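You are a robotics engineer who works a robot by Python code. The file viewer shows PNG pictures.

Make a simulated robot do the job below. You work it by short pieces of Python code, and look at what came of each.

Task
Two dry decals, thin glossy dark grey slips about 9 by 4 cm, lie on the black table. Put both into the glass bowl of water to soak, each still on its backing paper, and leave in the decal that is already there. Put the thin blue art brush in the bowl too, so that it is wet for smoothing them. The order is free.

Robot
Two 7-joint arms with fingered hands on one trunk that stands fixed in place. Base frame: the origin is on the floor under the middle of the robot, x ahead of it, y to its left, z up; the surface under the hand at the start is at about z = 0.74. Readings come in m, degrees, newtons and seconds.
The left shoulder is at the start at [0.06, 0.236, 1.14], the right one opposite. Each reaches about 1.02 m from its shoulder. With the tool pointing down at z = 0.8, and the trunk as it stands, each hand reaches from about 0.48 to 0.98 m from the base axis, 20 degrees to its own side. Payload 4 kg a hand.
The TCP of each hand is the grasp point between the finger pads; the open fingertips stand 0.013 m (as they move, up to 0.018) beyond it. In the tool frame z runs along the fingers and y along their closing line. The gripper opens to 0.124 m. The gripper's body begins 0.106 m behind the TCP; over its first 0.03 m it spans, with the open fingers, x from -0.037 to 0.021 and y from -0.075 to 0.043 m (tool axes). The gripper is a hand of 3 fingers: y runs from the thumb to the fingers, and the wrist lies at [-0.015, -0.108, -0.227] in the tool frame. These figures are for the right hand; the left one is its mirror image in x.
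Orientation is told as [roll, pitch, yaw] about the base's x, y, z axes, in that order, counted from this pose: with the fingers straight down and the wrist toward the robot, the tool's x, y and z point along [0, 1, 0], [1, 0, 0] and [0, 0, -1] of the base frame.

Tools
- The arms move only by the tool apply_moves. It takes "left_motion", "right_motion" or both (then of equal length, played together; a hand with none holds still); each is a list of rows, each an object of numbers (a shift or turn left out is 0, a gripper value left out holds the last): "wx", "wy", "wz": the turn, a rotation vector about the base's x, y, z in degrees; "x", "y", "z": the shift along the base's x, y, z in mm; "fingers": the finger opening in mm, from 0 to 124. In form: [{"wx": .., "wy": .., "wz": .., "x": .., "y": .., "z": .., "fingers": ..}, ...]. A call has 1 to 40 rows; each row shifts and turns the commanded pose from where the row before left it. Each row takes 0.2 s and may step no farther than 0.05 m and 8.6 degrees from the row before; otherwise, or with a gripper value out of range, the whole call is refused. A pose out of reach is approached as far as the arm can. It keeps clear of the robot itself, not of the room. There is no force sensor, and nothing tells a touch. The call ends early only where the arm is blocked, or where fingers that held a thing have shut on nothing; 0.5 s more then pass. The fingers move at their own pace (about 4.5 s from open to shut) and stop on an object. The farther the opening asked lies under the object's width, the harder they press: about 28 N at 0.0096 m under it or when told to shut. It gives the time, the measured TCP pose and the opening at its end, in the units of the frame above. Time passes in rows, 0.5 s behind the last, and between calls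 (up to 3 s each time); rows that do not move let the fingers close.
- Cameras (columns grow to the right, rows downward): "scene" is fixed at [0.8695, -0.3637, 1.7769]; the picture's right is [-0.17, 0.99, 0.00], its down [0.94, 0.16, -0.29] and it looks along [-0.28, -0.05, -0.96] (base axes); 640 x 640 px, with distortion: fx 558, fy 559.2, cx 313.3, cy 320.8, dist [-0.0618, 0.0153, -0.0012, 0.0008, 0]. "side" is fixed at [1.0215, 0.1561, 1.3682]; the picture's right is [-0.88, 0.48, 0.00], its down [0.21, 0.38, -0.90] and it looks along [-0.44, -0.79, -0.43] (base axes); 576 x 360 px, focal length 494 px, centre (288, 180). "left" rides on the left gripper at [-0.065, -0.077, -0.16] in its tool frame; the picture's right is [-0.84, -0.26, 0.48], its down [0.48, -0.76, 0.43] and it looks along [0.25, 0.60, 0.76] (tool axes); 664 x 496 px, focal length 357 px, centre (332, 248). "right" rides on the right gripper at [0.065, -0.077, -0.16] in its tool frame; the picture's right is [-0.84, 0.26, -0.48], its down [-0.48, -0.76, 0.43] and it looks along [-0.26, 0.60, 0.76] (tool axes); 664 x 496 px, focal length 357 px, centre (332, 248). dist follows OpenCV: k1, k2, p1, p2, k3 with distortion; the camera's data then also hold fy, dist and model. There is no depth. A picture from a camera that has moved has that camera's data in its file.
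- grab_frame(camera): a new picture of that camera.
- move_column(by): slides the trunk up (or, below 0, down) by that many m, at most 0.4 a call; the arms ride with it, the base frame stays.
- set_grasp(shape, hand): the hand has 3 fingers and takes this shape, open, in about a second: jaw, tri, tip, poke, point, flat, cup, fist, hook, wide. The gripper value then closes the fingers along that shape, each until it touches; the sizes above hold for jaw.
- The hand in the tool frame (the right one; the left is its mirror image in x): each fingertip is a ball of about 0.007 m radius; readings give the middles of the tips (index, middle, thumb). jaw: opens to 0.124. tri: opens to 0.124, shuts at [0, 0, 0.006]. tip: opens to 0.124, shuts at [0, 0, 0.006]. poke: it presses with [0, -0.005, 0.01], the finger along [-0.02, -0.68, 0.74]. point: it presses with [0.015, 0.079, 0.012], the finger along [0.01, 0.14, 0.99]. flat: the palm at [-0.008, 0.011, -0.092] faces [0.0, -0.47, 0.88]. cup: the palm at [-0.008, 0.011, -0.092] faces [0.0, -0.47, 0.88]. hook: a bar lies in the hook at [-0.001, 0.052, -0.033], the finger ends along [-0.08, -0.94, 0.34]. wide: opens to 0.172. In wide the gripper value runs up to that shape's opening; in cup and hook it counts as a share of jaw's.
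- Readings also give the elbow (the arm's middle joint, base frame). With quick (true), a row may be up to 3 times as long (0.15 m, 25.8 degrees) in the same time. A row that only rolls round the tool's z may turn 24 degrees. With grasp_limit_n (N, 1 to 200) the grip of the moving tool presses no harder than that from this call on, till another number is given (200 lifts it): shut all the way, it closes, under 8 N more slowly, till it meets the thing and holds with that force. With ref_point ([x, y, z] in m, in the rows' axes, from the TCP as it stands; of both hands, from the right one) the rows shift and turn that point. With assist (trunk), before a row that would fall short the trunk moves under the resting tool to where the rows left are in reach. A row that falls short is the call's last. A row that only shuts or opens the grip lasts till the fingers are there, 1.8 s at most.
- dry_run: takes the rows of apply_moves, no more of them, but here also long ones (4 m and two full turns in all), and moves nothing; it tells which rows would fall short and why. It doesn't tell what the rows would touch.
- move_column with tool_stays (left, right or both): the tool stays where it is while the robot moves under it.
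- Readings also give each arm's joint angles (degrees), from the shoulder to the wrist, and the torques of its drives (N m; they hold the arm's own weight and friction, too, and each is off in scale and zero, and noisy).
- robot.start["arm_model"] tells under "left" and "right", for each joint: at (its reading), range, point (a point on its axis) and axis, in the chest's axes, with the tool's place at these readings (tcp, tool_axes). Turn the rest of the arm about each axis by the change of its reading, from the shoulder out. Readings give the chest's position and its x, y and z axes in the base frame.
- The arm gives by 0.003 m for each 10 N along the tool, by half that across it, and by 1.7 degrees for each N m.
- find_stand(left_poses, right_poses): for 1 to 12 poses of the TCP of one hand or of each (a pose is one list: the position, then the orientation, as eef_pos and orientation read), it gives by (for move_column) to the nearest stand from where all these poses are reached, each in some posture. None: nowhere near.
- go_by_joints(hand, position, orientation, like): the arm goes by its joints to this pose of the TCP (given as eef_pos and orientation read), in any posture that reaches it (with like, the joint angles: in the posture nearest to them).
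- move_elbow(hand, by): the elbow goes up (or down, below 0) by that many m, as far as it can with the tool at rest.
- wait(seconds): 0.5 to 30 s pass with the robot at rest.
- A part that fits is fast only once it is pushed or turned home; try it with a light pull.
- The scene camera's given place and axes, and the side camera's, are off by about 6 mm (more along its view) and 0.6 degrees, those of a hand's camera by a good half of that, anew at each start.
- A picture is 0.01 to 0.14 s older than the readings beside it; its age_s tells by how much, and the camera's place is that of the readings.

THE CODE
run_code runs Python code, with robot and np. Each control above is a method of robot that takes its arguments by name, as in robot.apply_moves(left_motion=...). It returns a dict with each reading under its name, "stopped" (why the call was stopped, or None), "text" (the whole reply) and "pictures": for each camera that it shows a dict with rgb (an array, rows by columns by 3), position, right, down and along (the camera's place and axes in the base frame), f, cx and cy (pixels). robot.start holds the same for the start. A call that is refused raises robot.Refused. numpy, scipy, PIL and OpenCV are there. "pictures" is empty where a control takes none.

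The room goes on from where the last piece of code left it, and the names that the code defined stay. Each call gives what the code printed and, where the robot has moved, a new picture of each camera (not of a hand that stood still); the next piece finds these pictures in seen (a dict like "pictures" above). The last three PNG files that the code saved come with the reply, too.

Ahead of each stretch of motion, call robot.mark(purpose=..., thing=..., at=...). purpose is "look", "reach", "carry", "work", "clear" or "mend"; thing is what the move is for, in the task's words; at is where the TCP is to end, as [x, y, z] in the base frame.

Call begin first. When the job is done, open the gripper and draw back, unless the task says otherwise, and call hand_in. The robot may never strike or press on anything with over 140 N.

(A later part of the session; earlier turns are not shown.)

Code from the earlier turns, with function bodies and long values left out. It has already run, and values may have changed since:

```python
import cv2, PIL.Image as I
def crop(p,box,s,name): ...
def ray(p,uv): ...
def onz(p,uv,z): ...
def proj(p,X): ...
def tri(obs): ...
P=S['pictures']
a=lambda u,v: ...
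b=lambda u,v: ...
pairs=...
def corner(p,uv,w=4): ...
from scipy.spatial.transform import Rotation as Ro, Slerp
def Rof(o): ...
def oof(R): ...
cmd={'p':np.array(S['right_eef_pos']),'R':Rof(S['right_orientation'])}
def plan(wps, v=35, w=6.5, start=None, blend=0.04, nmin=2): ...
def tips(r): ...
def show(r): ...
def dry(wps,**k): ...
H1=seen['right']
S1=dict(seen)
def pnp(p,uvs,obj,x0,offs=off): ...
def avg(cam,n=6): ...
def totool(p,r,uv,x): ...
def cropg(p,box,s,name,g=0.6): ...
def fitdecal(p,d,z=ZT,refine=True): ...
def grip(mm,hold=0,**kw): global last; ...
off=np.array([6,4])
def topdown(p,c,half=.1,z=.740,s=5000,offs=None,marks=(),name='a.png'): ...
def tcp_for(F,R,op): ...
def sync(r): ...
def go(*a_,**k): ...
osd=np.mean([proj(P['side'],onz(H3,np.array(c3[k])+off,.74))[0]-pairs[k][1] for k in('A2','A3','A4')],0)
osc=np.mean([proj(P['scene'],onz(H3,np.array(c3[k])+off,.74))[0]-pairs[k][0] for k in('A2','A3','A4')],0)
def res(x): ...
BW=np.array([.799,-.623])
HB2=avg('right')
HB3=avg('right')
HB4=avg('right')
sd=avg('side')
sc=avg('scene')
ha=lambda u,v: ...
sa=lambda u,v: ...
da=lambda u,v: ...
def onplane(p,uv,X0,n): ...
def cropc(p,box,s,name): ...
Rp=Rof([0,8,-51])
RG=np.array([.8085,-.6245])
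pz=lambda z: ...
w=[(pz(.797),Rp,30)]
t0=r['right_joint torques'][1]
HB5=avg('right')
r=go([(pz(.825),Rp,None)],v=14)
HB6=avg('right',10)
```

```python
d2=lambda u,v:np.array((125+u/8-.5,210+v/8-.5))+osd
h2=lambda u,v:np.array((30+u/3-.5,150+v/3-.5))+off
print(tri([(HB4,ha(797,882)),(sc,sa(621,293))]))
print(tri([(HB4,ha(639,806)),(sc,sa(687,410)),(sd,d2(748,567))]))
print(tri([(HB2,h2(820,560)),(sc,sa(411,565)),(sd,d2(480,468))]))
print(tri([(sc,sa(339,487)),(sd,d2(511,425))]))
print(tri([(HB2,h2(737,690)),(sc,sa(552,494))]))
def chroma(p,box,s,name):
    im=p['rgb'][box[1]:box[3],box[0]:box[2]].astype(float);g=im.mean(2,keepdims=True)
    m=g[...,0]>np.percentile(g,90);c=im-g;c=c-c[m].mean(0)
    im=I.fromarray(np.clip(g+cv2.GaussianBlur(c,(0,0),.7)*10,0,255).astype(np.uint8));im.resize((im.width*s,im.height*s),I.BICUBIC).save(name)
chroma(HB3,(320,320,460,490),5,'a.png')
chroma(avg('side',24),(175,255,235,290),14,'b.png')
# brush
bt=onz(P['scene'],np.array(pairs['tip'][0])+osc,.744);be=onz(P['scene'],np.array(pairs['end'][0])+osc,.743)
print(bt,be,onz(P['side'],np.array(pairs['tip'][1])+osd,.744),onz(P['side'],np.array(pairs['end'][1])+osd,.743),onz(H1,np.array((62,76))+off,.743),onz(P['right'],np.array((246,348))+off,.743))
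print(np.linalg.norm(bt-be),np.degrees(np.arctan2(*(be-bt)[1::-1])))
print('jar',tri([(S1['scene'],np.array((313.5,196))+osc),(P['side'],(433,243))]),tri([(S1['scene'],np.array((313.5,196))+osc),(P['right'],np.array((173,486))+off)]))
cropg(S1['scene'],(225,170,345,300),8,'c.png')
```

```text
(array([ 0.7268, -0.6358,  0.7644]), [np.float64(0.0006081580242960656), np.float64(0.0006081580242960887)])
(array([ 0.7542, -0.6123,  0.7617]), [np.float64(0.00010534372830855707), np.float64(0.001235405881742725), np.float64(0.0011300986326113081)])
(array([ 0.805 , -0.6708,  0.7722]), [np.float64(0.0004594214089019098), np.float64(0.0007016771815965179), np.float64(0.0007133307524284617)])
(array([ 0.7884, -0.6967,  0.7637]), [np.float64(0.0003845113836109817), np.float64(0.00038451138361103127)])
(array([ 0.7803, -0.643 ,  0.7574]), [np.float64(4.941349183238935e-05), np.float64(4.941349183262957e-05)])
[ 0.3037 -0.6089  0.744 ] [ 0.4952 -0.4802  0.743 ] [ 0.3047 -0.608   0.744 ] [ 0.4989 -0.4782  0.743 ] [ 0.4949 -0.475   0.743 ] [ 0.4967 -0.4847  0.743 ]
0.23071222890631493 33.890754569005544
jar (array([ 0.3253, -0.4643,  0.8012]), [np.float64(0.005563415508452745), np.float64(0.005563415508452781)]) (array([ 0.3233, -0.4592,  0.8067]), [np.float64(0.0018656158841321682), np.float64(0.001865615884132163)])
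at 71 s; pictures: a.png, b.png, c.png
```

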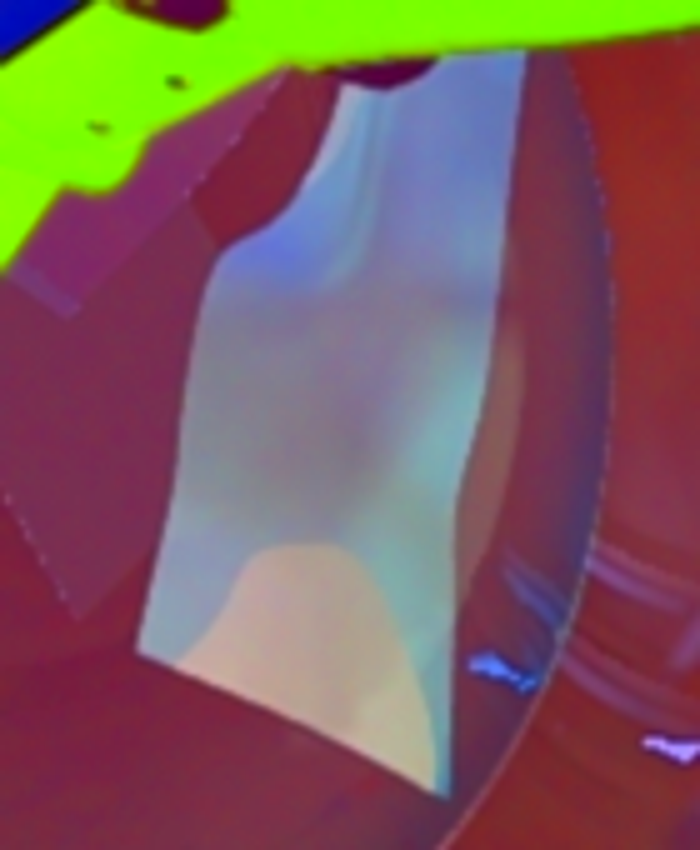

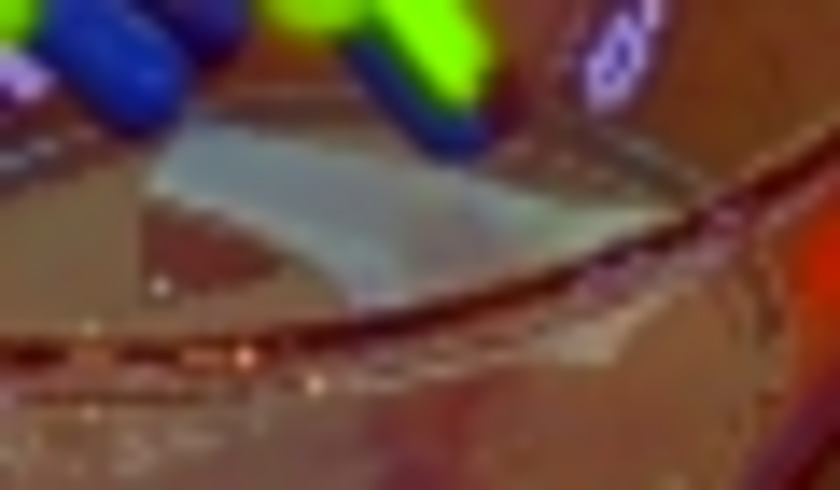

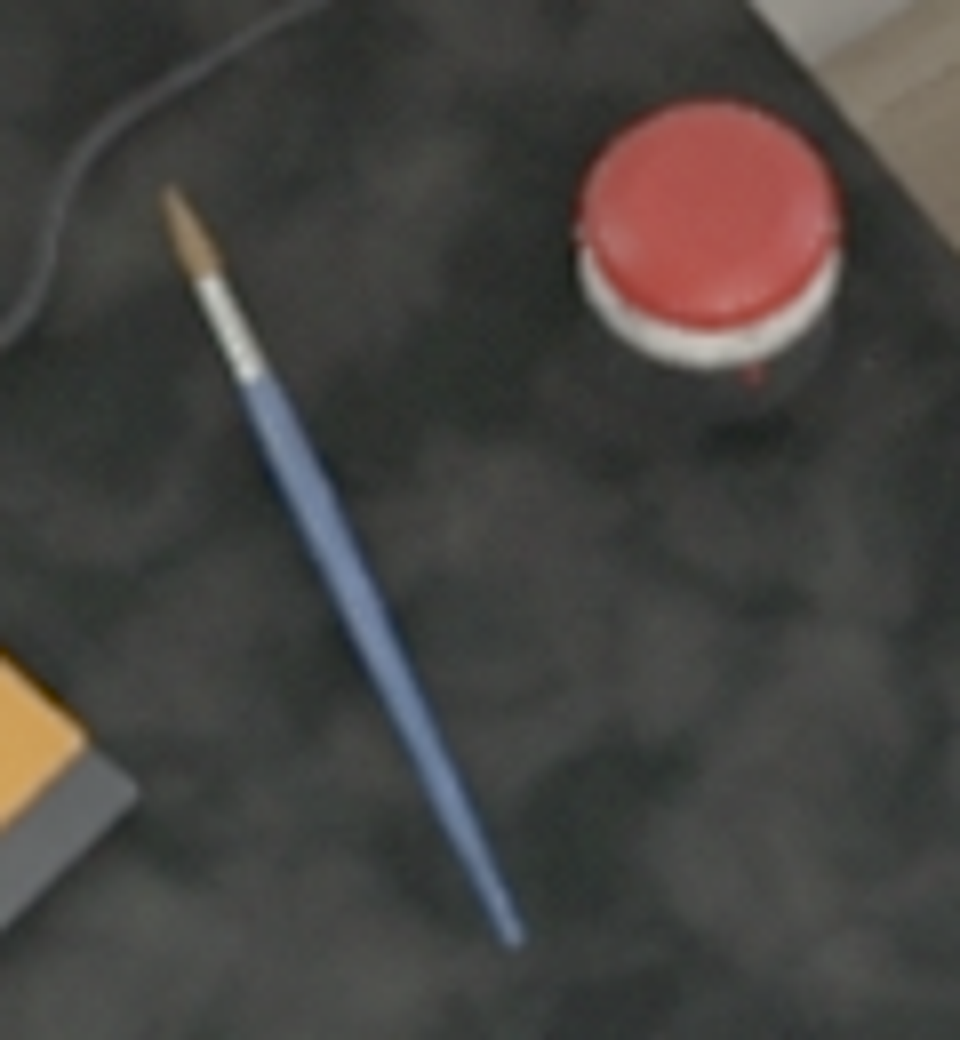

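```python
bt=np.array([.304,-.6085,.744]);be=np.array([.496,-.479,.743]);bd=(be-bt)/np.linalg.norm(be-bt)
SG=.115
G=bt+SG*bd;Rg=Rof([0,3,-56])
def brushpose(az,el=34,rt=.05,zt=.754,s=SG,pitch=0,inhand=np.array([0,0,.008])):
    u=np.array([np.cos(np.radians(az)),np.sin(np.radians(az)),0])
    tip=np.r_[BW,zt]+rt*u;ax=-u*np.cos(np.radians(el))+[0,0,np.sin(np.radians(el))]
    R=Rof([el,0,az+90]);R=Ro.from_rotvec(ax*pitch,degrees=True).as_matrix()@R
    assert R[:,0]@ax>.999
    return tip+s*ax-R@inhand,R
for az in (160,150,135):
  for pt in (0,-15):
    pb,Rr=brushpose(az,pitch=pt)
    w=[([.785,-.605,.91],cmd['R']),([G[0],G[1],.88],Rg),([G[0],G[1],.755],Rg),([G[0],G[1],.86],Rg),(pb+[-.1,0,.14],Rr),(pb+[0,0,.1],Rr),(pb,Rr)]
    print(az,pt,pb,oof(Rr));dry(w,v=60,w=10)
```

```text
160 0 [ 0.8374 -0.637   0.8249] [  34.    0. -110.]
24 every row is in reach
right fingertips at the last pose, as now bent (base frame): [[0.839, -0.662, 0.825], [0.826, -0.657, 0.815], [0.85, -0.618, 0.818]]
160 -15 [ 0.8383 -0.6351  0.8247] [  34.9267  -12.3903 -118.5215]
25 every row is in reach
right fingertips at the last pose, as now bent (base frame): [[0.836, -0.659, 0.829], [0.823, -0.655, 0.82], [0.852, -0.62, 0.813]]
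150 0 [ 0.8344 -0.6434  0.8249] [  34.    0. -120.]
25 every row is in reach
right fingertips at the last pose, as now bent (base frame): [[0.832, -0.668, 0.824], [0.82, -0.661, 0.815], [0.85, -0.627, 0.817]]
150 -15 [ 0.8356 -0.6417  0.8247] [  34.9267  -12.3903 -128.5215]
25 right hand would fall short: row 23, 24, 25 (row 23: the arm is stretched; short by 0.029 m and 0.0 degrees; no clear posture reaches the last pose from here; it does with the tool turned by [2.0, -25.0, 16.0] degrees about the base axes; with assist the robot looks for a place from which the rows are in reach)
right fingertips at the last pose, as now bent (base frame): [[0.83, -0.666, 0.829], [0.818, -0.659, 0.82], [0.853, -0.629, 0.812]]
135 0 [ 0.8279 -0.6519  0.8249] [  34.    0. -135.]
26 right hand would fall short: row 24, 25, 26 (row 24: the arm is stretched; short by 0.029 m and 0.0 degrees; no clear posture reaches the last pose from here; it does with the tool turned by [-3.0, -27.0, 12.0] degrees about the base axes; with assist the robot looks for a place from which the rows are in reach)
right fingertips at the last pose, as now bent (base frame): [[0.819, -0.675, 0.825], [0.809, -0.665, 0.815], [0.847, -0.64, 0.818]]
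135 -15 [ 0.8295 -0.6505  0.8247] [  34.9267  -12.3903 -143.5215]
27 right hand would fall short: row 24, 25, 26, 27 (row 24: the arm is stretched; short by 0.043 m and 0.0 degrees; no clear posture reaches the last pose from here; with assist the robot looks for a place from which the rows are in reach)
right fingertips at the last pose, as now bent (base frame): [[0.818, -0.672, 0.829], [0.808, -0.662, 0.819], [0.85, -0.643, 0.812]]
at 71 s; pictures: scene, side
```

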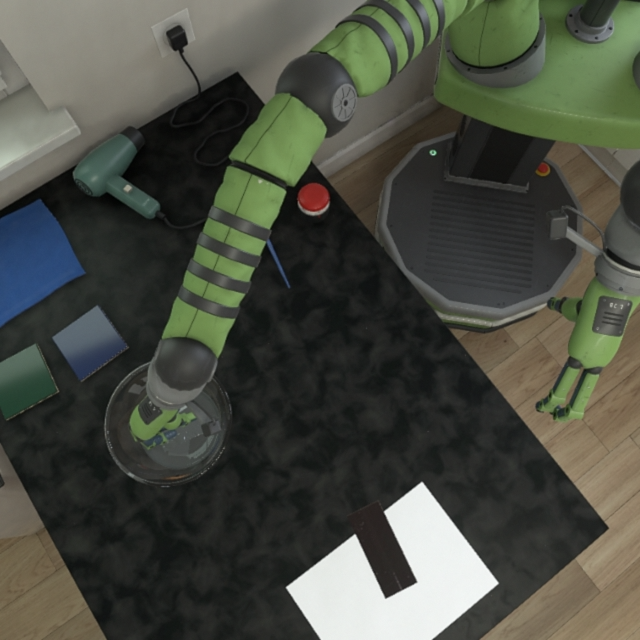

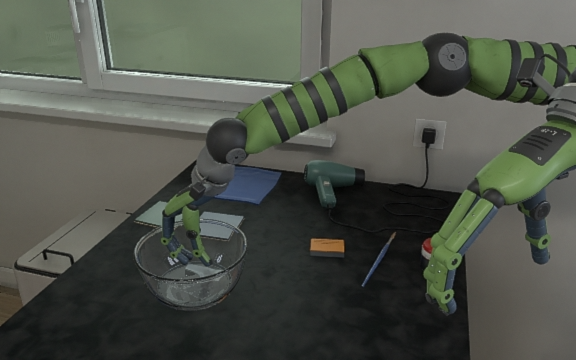

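```python
robot.mark(purpose='reach',thing='thin blue art brush',at=[G[0],G[1],.754])
w=[([.79,-.606,.905],cmd['R'],None),([.62,-.58,.905],Rof([0,6,-53]),None),([G[0],G[1],.83],Rg,None),([G[0],G[1],.78],Rg,None)]
r=go(w)
H13=avg('right');topdown(H13,G,half=.125,s=4000,z=.744,marks=tips(r))
sc=avg('scene');cropg(sc,(95,345,245,495),7,'b.png')
```

```text
stopped None t 75.6 pos [0.3986, -0.5447, 0.7814] ori [-0.1, 3.1, -56.0] open 0.0313
 cmd [ 0.3993 -0.5442  0.78  ] [  0.   3. -56.]
 tips tool [[0.0081, 0.0219, 0.0048], [-0.0087, 0.0217, 0.0052], [0.0004, -0.0231, 0.0081]] 
 tips base [[0.4174, -0.5581, 0.7754], [0.4033, -0.5673, 0.775], [0.3858, -0.525, 0.7746]]
 q [39.0, 32.9, -5.9, 132.4, 26.4, -36.9, -18.8] tau [-4.71, -18.67, 2.09, -2.19, -0.08, -0.63, 0.13] elbow [0.2512, -0.4938, 1.3778] chest [0.0025, -0.002, 1.1397]
at 76 s; pictures: scene, right, side, a.png, b.png
```

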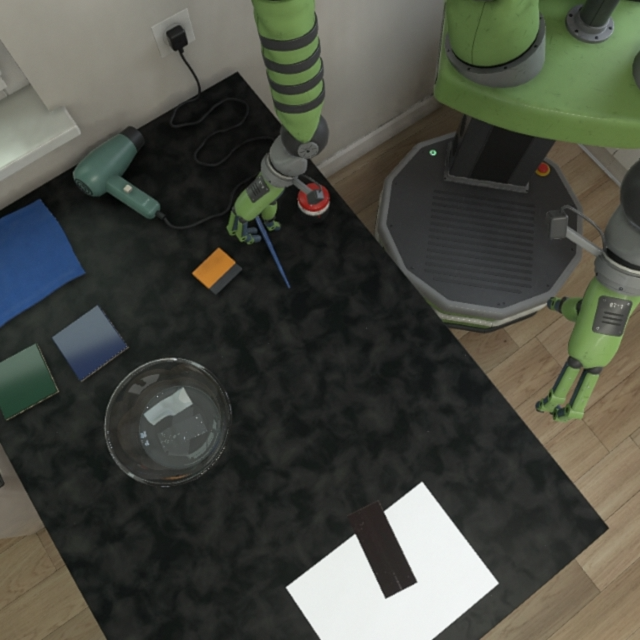

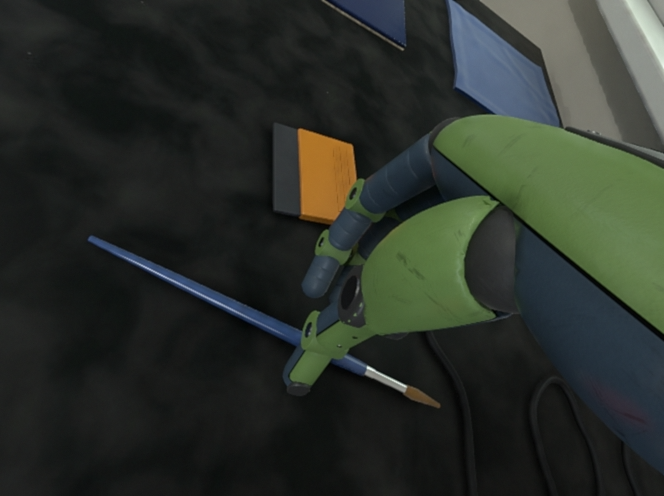

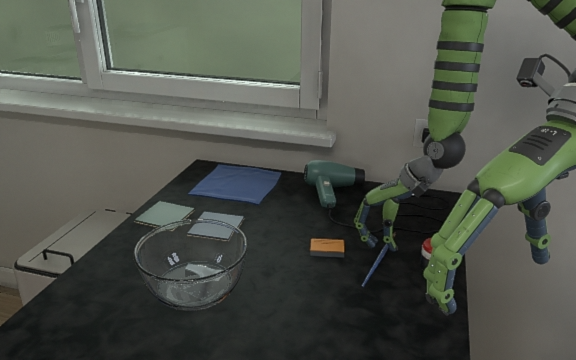

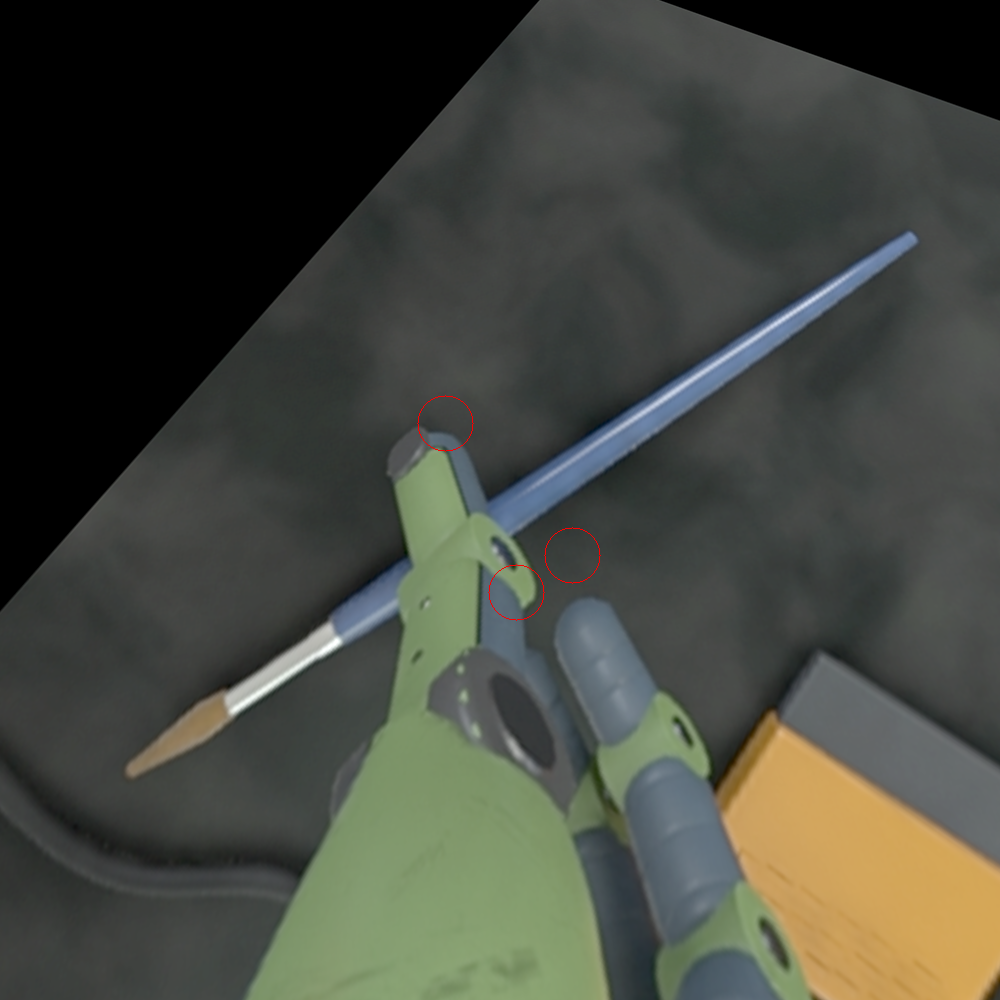

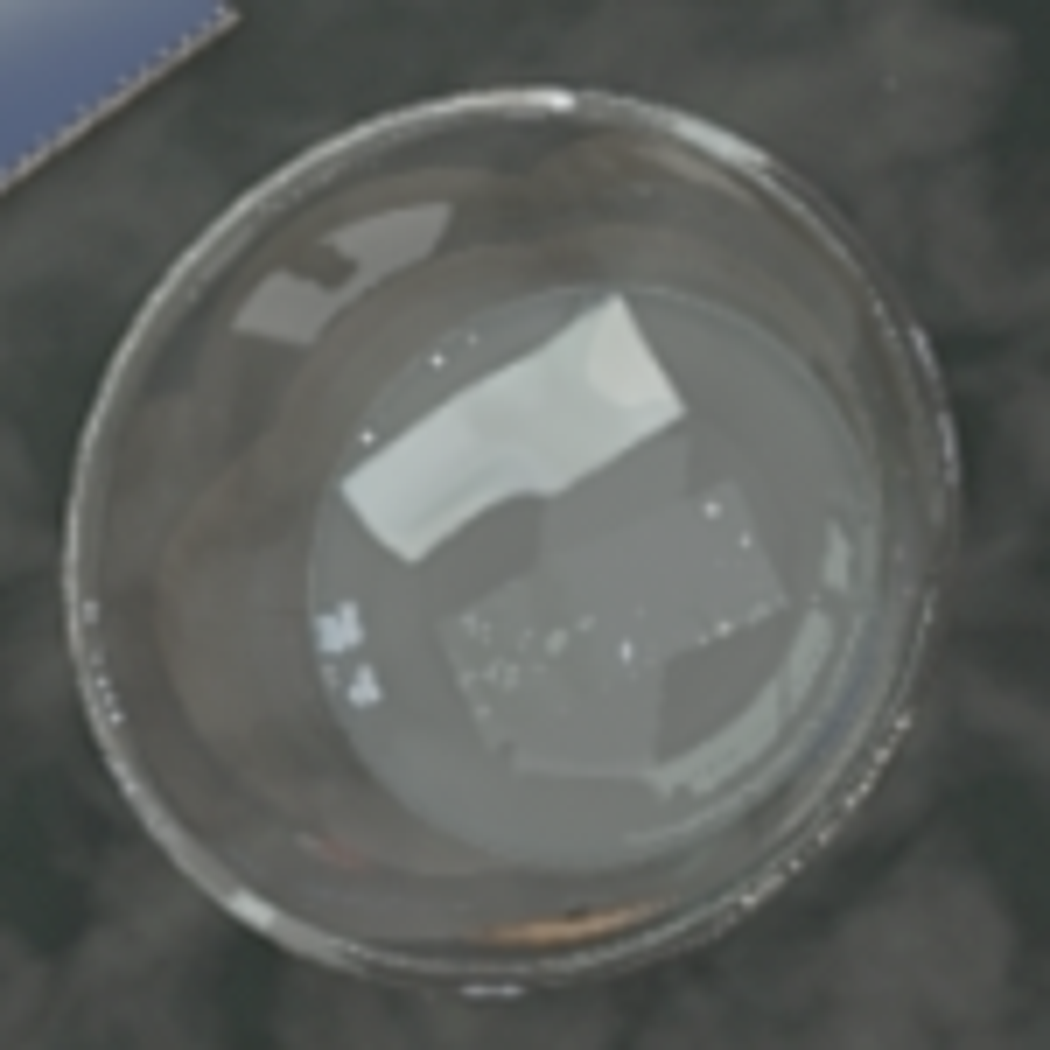

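```python
G2=G+np.array([.0022,-.0028,0])
r=go([([G2[0],G2[1],.7528],Rg,None)],v=10)
r=grip(0,hold=2,grasp_limit_n=10)
H14=avg('right');cropg(H14,(220,240,420,420),5,'a.png')
```

```text
stopped None t 77.2 pos [0.4029, -0.5483, 0.7543] ori [0.0, 3.1, -56.0] open 0.0314
 cmd [ 0.4015 -0.547   0.7528] [  0.   3. -56.]
 tips tool [[0.0081, 0.0219, 0.0048], [-0.0087, 0.0217, 0.0052], [0.0004, -0.0231, 0.0081]] 
 tips base [[0.4217, -0.5617, 0.7483], [0.4076, -0.5709, 0.7479], [0.3901, -0.5286, 0.7475]]
 q [40.6, 37.2, -5.4, 130.3, 23.8, -38.9, -16.7] tau [-4.46, -18.0, 1.54, -1.33, 0.08, -0.43, 0.06] elbow [0.2649, -0.5036, 1.3529] chest [0.0025, -0.0019, 1.1398]
stopped None t 79.2 pos [0.4025, -0.5482, 0.7539] ori [-0.1, 3.3, -55.9] open 0.0036
 cmd [ 0.4015 -0.547   0.7528] [  0.   3. -56.]
 tips tool [[0.0081, 0.0037, 0.0046], [-0.0093, 0.0057, 0.005], [0.0001, -0.0145, 0.007]] 
 tips base [[0.4111, -0.5465, 0.7491], [0.3978, -0.5579, 0.7486], [0.3942, -0.5358, 0.7477]]
 q [40.5, 37.2, -5.5, 130.3, 24.0, -38.8, -16.8] tau [-5.01, -19.11, 1.68, -1.55, 0.05, -0.39, 0.07] elbow [0.2649, -0.5036, 1.3529] chest [0.0025, -0.0019, 1.1397]
at 79 s; pictures: scene, right, side, a.png
```

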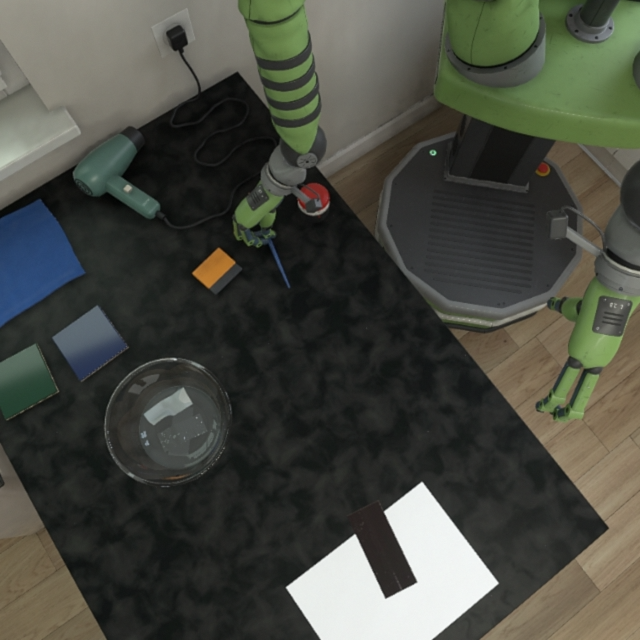

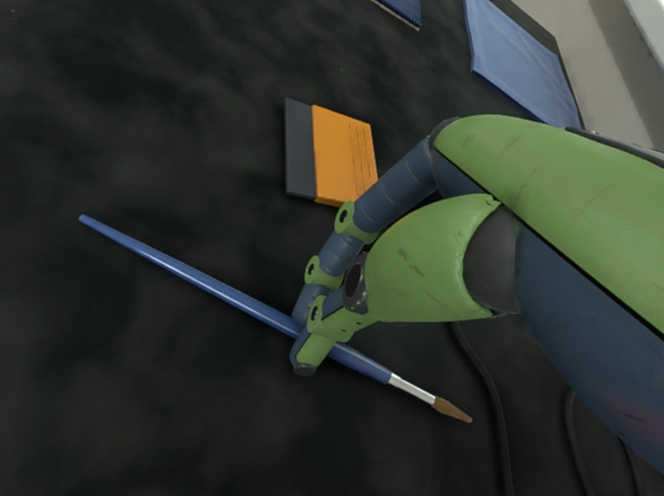

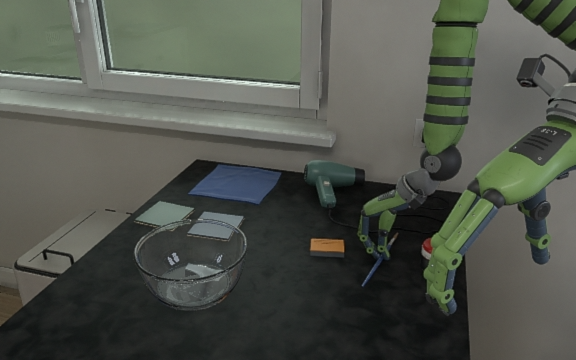

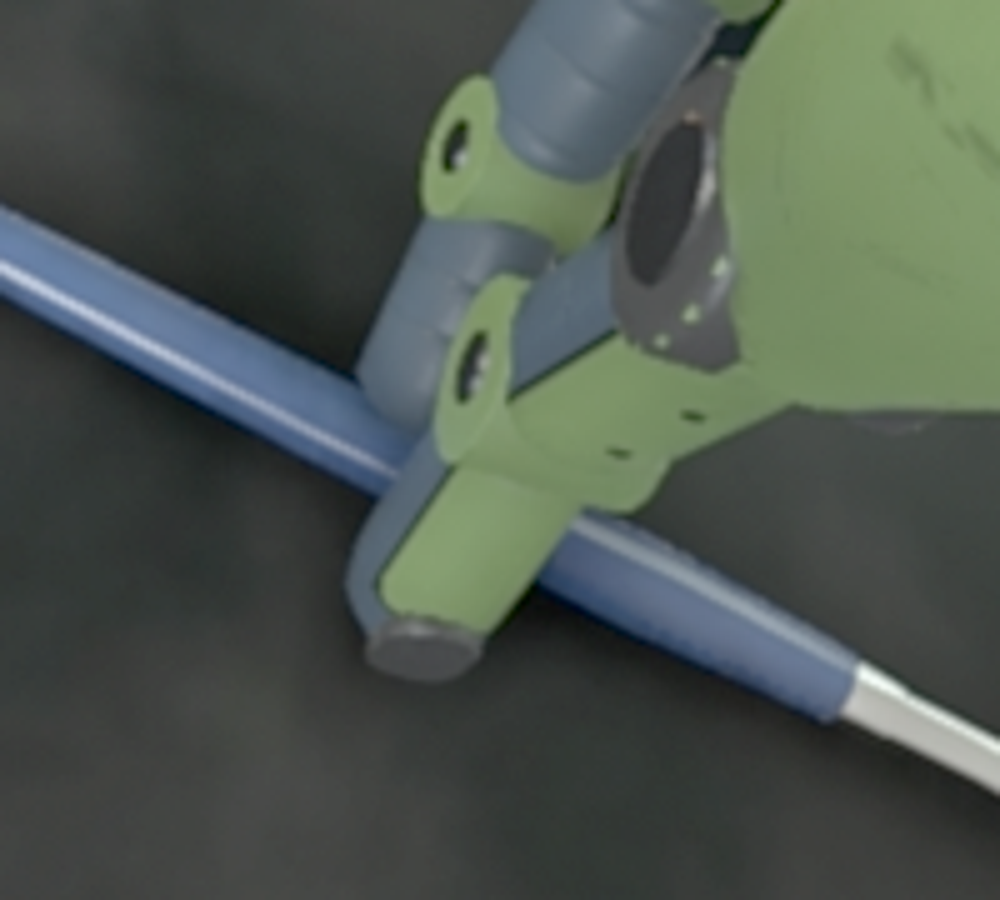

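```python
pb,Rr=brushpose(152)
robot.mark(purpose='carry',thing='thin blue art brush',at=pb.tolist())
r=go([([G2[0]+.004,G2[1],.785],Rg,None)],v=10)
H15=avg('right');cropg(H15,(220,240,420,420),5,'a.png')
sd=avg('side');cropg(sd,(340,190,430,300),9,'b.png')
```

```text
clock: 80.7
left_eef_pos: [0.6516, -0.096, 1.0751]
left_orientation: [0.2, 0.1, 0.0]
left_opening: 0.1235
left_shape: jaw
left_fingertips: [[-0.0076, 0.0686, 0.0052], [0.0091, 0.0696, 0.0047], [-0.0006, -0.0693, 0.0024]]
left_joint angles: [-44.5, 42.9, -12.1, 89.9, -49.8, 37.0, 68.2]
left_joint torques: [-5.43, -18.75, 3.01, -7.73, -0.07, -0.07, 0.29]
left_elbow: [0.2769, 0.1373, 1.4575]
right_eef_pos: [0.4056, -0.5476, 0.7848]
right_orientation: [-0.1, 3.3, -55.9]
right_opening: 0.0
right_shape: jaw
right_fingertips: [[0.0078, 0.0018, 0.0046], [-0.0095, 0.0025, 0.0042], [0.0002, -0.0075, 0.0084]]
right_joint angles: [37.8, 32.6, -6.7, 131.7, 27.3, -35.7, -19.3]
right_joint torques: [-5.61, -19.48, 1.75, -1.86, 0.06, -0.5, 0.06]
right_elbow: [0.2519, -0.4901, 1.3803]
right joints allow a turn about the tool's z of: [330.0, -60.0]
trunk travel left (down, up): [-0.502, 0.088]
chest position: [0.0025, -0.002, 1.1397]
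chest axes: [[1.0, 0.0, -0.0019], [0.0, 1.0, 0.0015], [0.0019, -0.0015, 1.0]]
stopped in row 6 (right hand): the held thing left the tool; the commanded pose is now the measured one
stopped stopped in row 6 (right hand): the held thing left the tool; the commanded pose is now the measured one t 80.7 pos [0.4056, -0.5476, 0.7848] ori [-0.1, 3.3, -55.9] open 0.0
 cmd [ 0.4055 -0.547   0.785 ] [  0.   3. -56.]
 tips tool [[0.0078, 0.0018, 0.0046], [-0.0095, 0.0025, 0.0042], [0.0002, -0.0075, 0.0084]] 
 tips base [[0.4129, -0.5445, 0.7801], [0.399, -0.5548, 0.7805], [0.4013, -0.5409, 0.7768]]
 q [37.8, 32.6, -6.7, 131.7, 27.3, -35.7, -19.3] tau [-5.61, -19.48, 1.75, -1.86, 0.06, -0.5, 0.06] elbow [0.2519, -0.4901, 1.3803] chest [0.0025, -0.002, 1.1397]
at 81 s; pictures: scene, right, side, a.png, b.png
```

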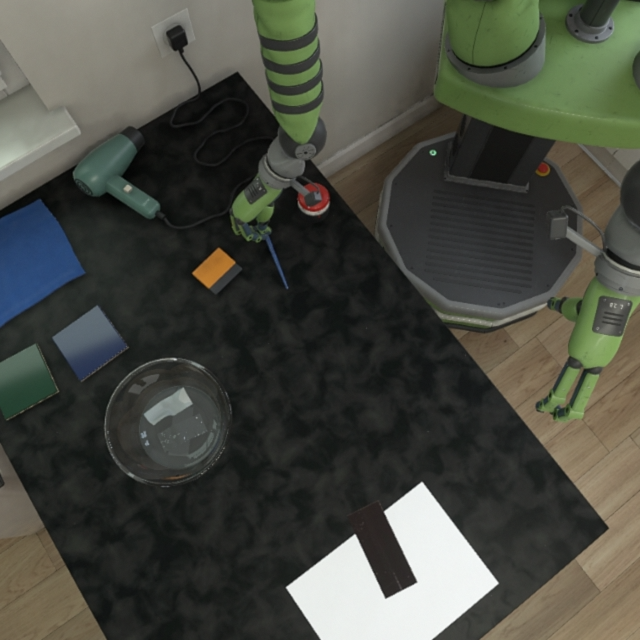

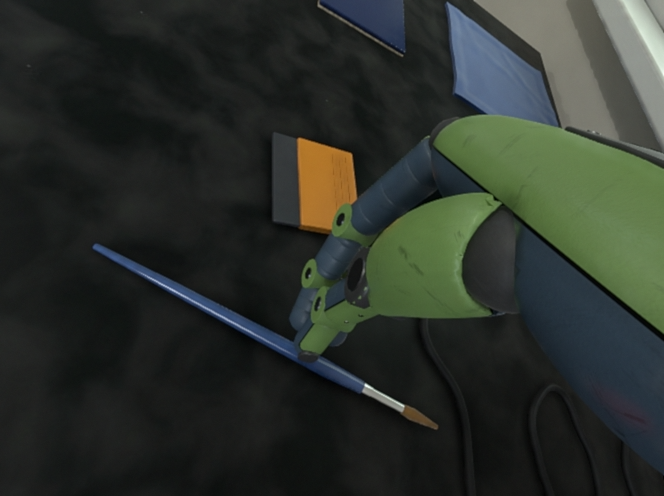

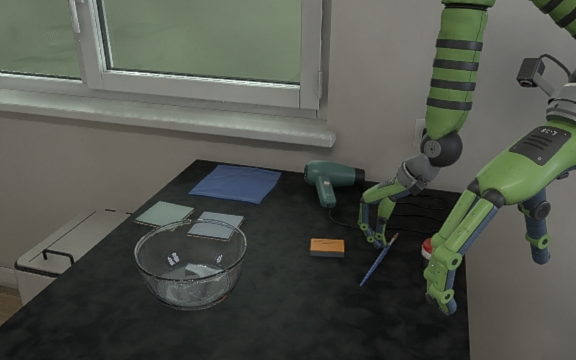

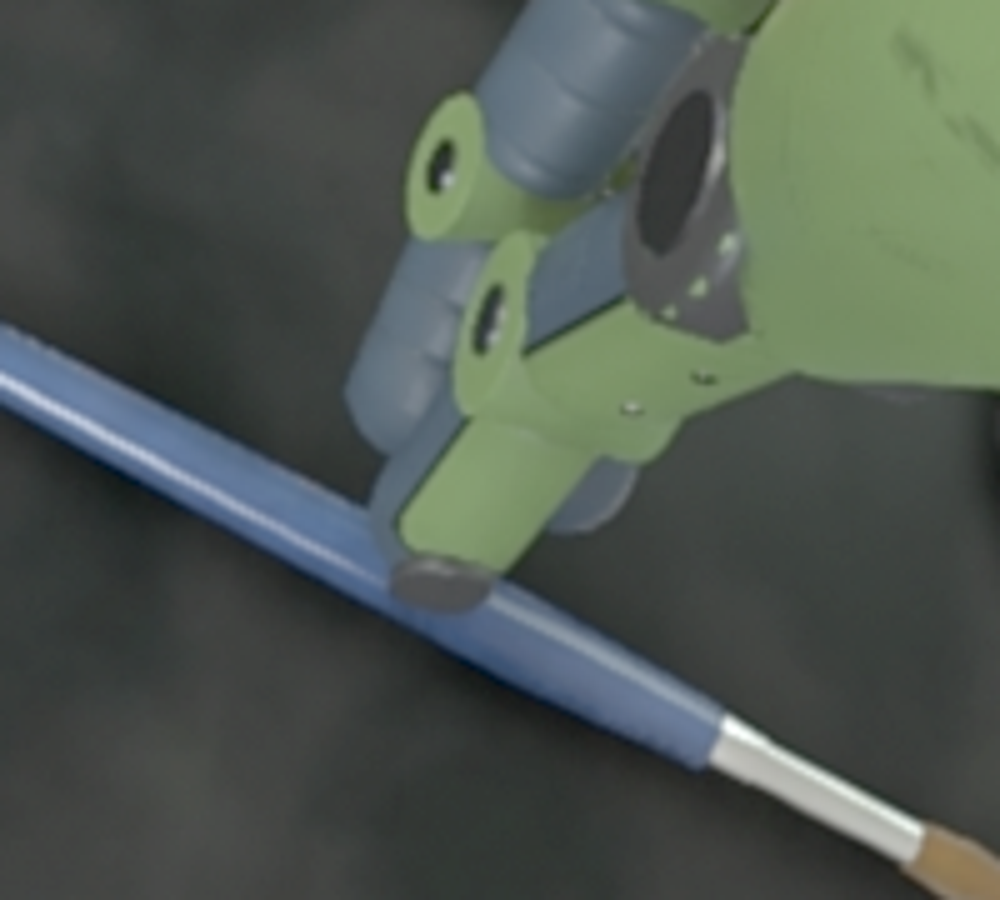

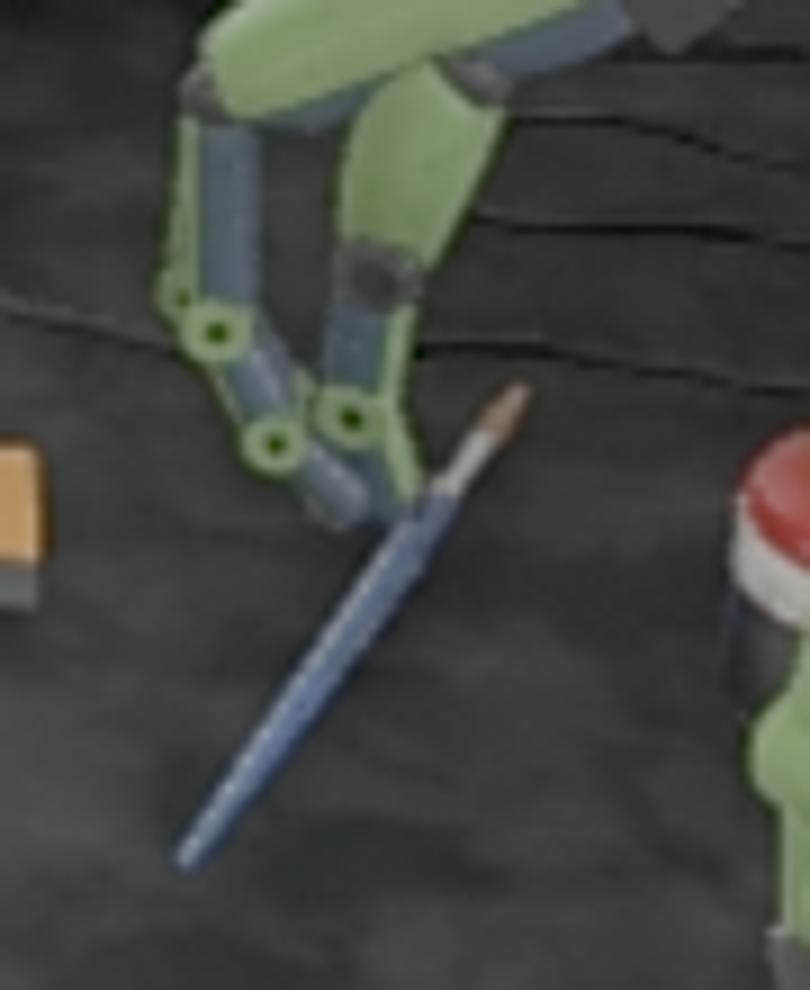

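```python
bt=onz(H15,np.array((439,429))+off,.745);be=onz(H15,np.array((93,245))+off,.743);bd=(be-bt)/np.linalg.norm(be-bt)
yg=np.degrees(np.arctan2(bd[1],bd[0]))-90;print(bt,be,yg,np.linalg.norm(be-bt))
print('thick',(onz(H15,np.array((318,365))+off,.745)-bt)@bd)
SG=.100;Rg=Rof([0,3,yg]);G=bt+SG*bd;G2=G+.003*Rg[:,1]+[-.001,.001,0]
robot.mark(purpose='mend',thing='thin blue art brush',at=[G2[0],G2[1],.749])
r=go([([G2[0],G2[1],.775],Rg,26),([G2[0],G2[1],.749],Rg,26)],v=6,blend=.005)
r=grip(0,hold=3,grasp_limit_n=8)
H14=avg('right');cropg(H14,(220,240,420,420),5,'a.png')
sd=avg('side');cropg(sd,(340,190,430,300),9,'b.png')
```

```text
[ 0.3006 -0.6062  0.745 ] [ 0.5053 -0.4821  0.743 ] -58.77064758438976 0.23943948863972125
thick 0.09810765213566988
stopped None t 83.6 pos [0.3873, -0.5561, 0.752] ori [0.1, 2.6, -59.0] open 0.0272
 cmd [ 0.3866 -0.5559  0.749 ] [  0.       3.     -58.7706]
 tips tool [[0.0085, 0.0178, 0.0043], [-0.0086, 0.02, 0.0051], [-0.0001, -0.0216, 0.0078]] 
 tips base [[0.4037, -0.5668, 0.7469], [0.3901, -0.5775, 0.746], [0.3759, -0.5373, 0.7452]]
 q [41.7, 37.0, -6.1, 131.0, 23.2, -40.0, -14.3] tau [-4.87, -14.57, 1.73, -0.23, 0.12, 0.41, 0.05] elbow [0.2585, -0.5091, 1.352] chest [0.002, -0.0016, 1.1399]
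stopped None t 85.7 pos [0.3866, -0.5576, 0.7525] ori [0.2, 2.7, -59.0] open 0.0052
 cmd [ 0.3866 -0.5559  0.749 ] [  0.       3.     -58.7706]
 tips tool [[0.0083, 0.0067, 0.0044], [-0.0088, 0.0069, 0.0051], [0.0004, -0.0128, 0.0068]] 
 tips base [[0.3971, -0.5589, 0.7478], [0.3825, -0.5678, 0.747], [0.3802, -0.5461, 0.7463]]
 q [41.6, 37.0, -6.2, 130.9, 23.3, -39.7, -14.5] tau [-4.22, -14.85, 1.13, 0.22, 0.24, 0.56, -0.07] elbow [0.2628, -0.5067, 1.3512] chest [0.0022, -0.0016, 1.1398]
at 86 s; pictures: scene, right, side, a.png, b.png
```

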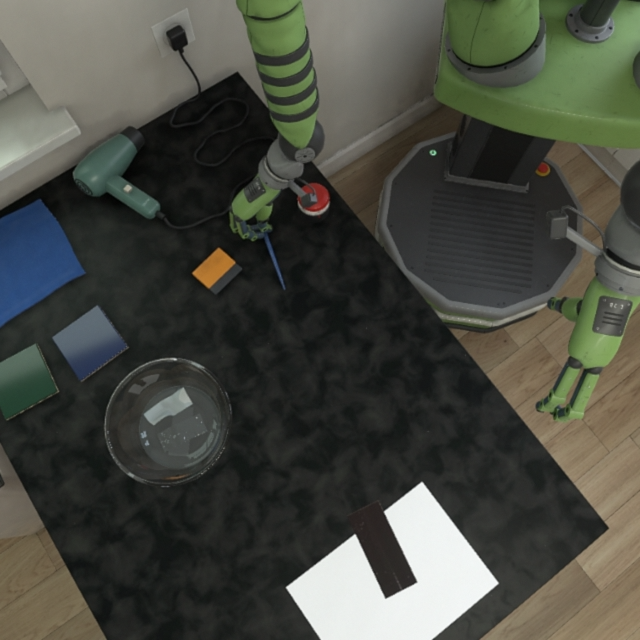

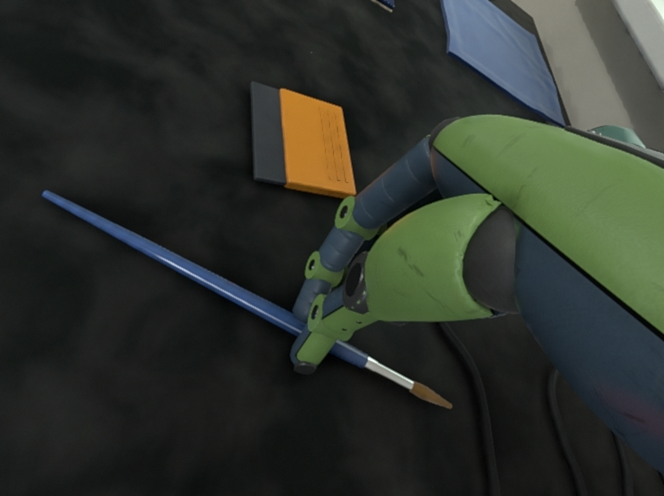

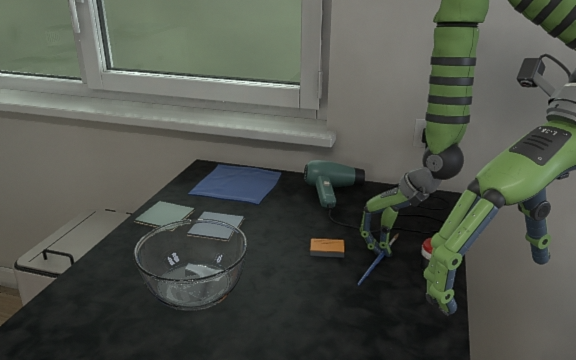

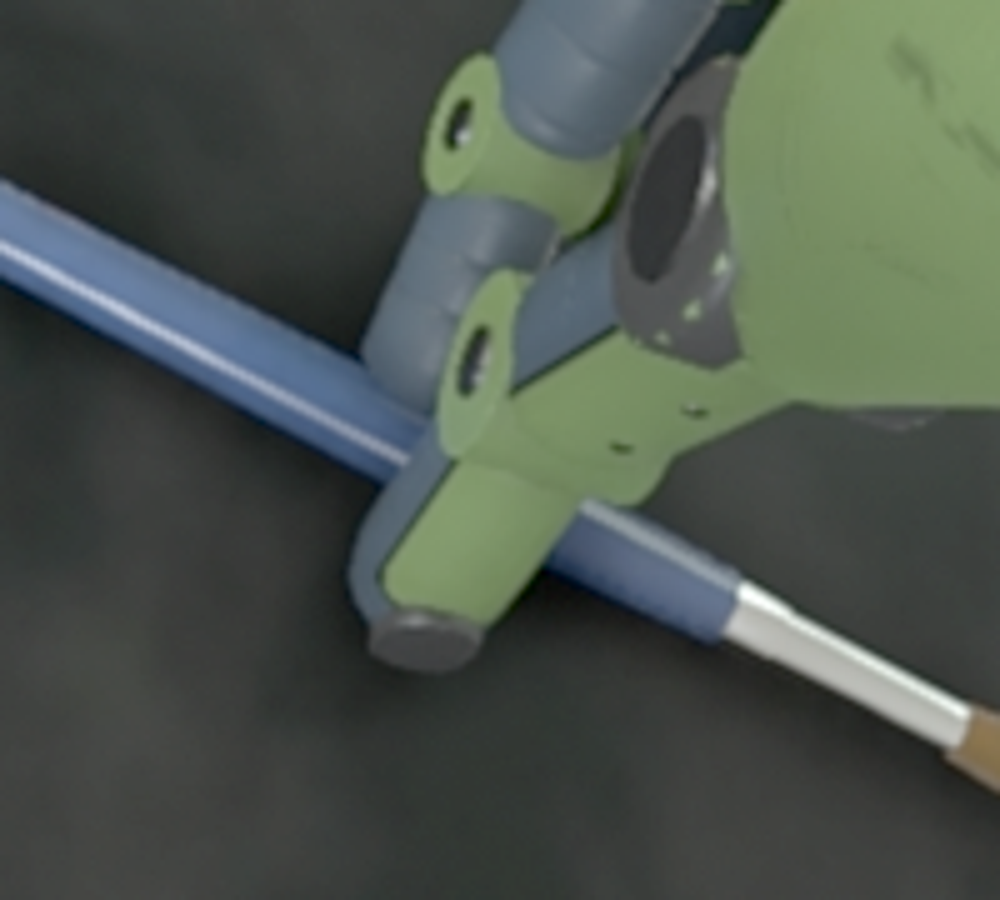

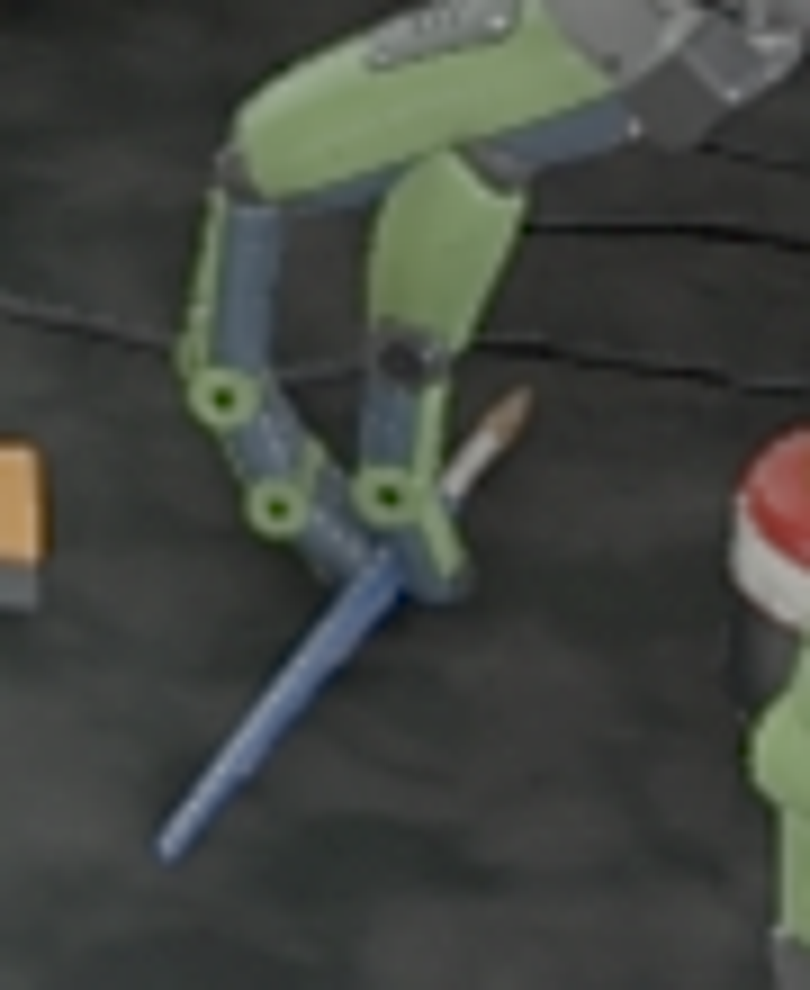

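```python
pb,Rr=brushpose(152,s=SG)
robot.mark(purpose='carry',thing='thin blue art brush',at=pb.tolist())
r=go([([G2[0],G2[1],.775],Rg,None)],v=5,kw=dict(grasp_limit_n=4))
H15=avg('right');cropg(H15,(220,240,420,420),5,'a.png')
sd=avg('side');cropg(sd,(340,190,430,300),9,'b.png')
```

```text
stopped None t 87.7 pos [0.3862, -0.5564, 0.774] ori [0.1, 2.9, -58.8] open 0.0051
 cmd [ 0.3866 -0.5559  0.775 ] [  0.       3.     -58.7706]
 tips tool [[0.0076, 0.0071, 0.005], [-0.0088, 0.0069, 0.0051], [-0.0006, -0.0118, 0.0081]] 
 tips base [[0.3963, -0.5583, 0.7687], [0.3821, -0.5666, 0.7685], [0.3794, -0.5463, 0.7665]]
 q [40.1, 33.5, -7.0, 132.6, 25.0, -37.8, -15.8] tau [-5.54, -19.64, 1.57, -1.5, 0.11, -0.52, 0.07] elbow [0.2473, -0.4974, 1.3729] chest [0.0025, -0.002, 1.1397]
at 88 s; pictures: scene, right, side, a.png, b.png
```

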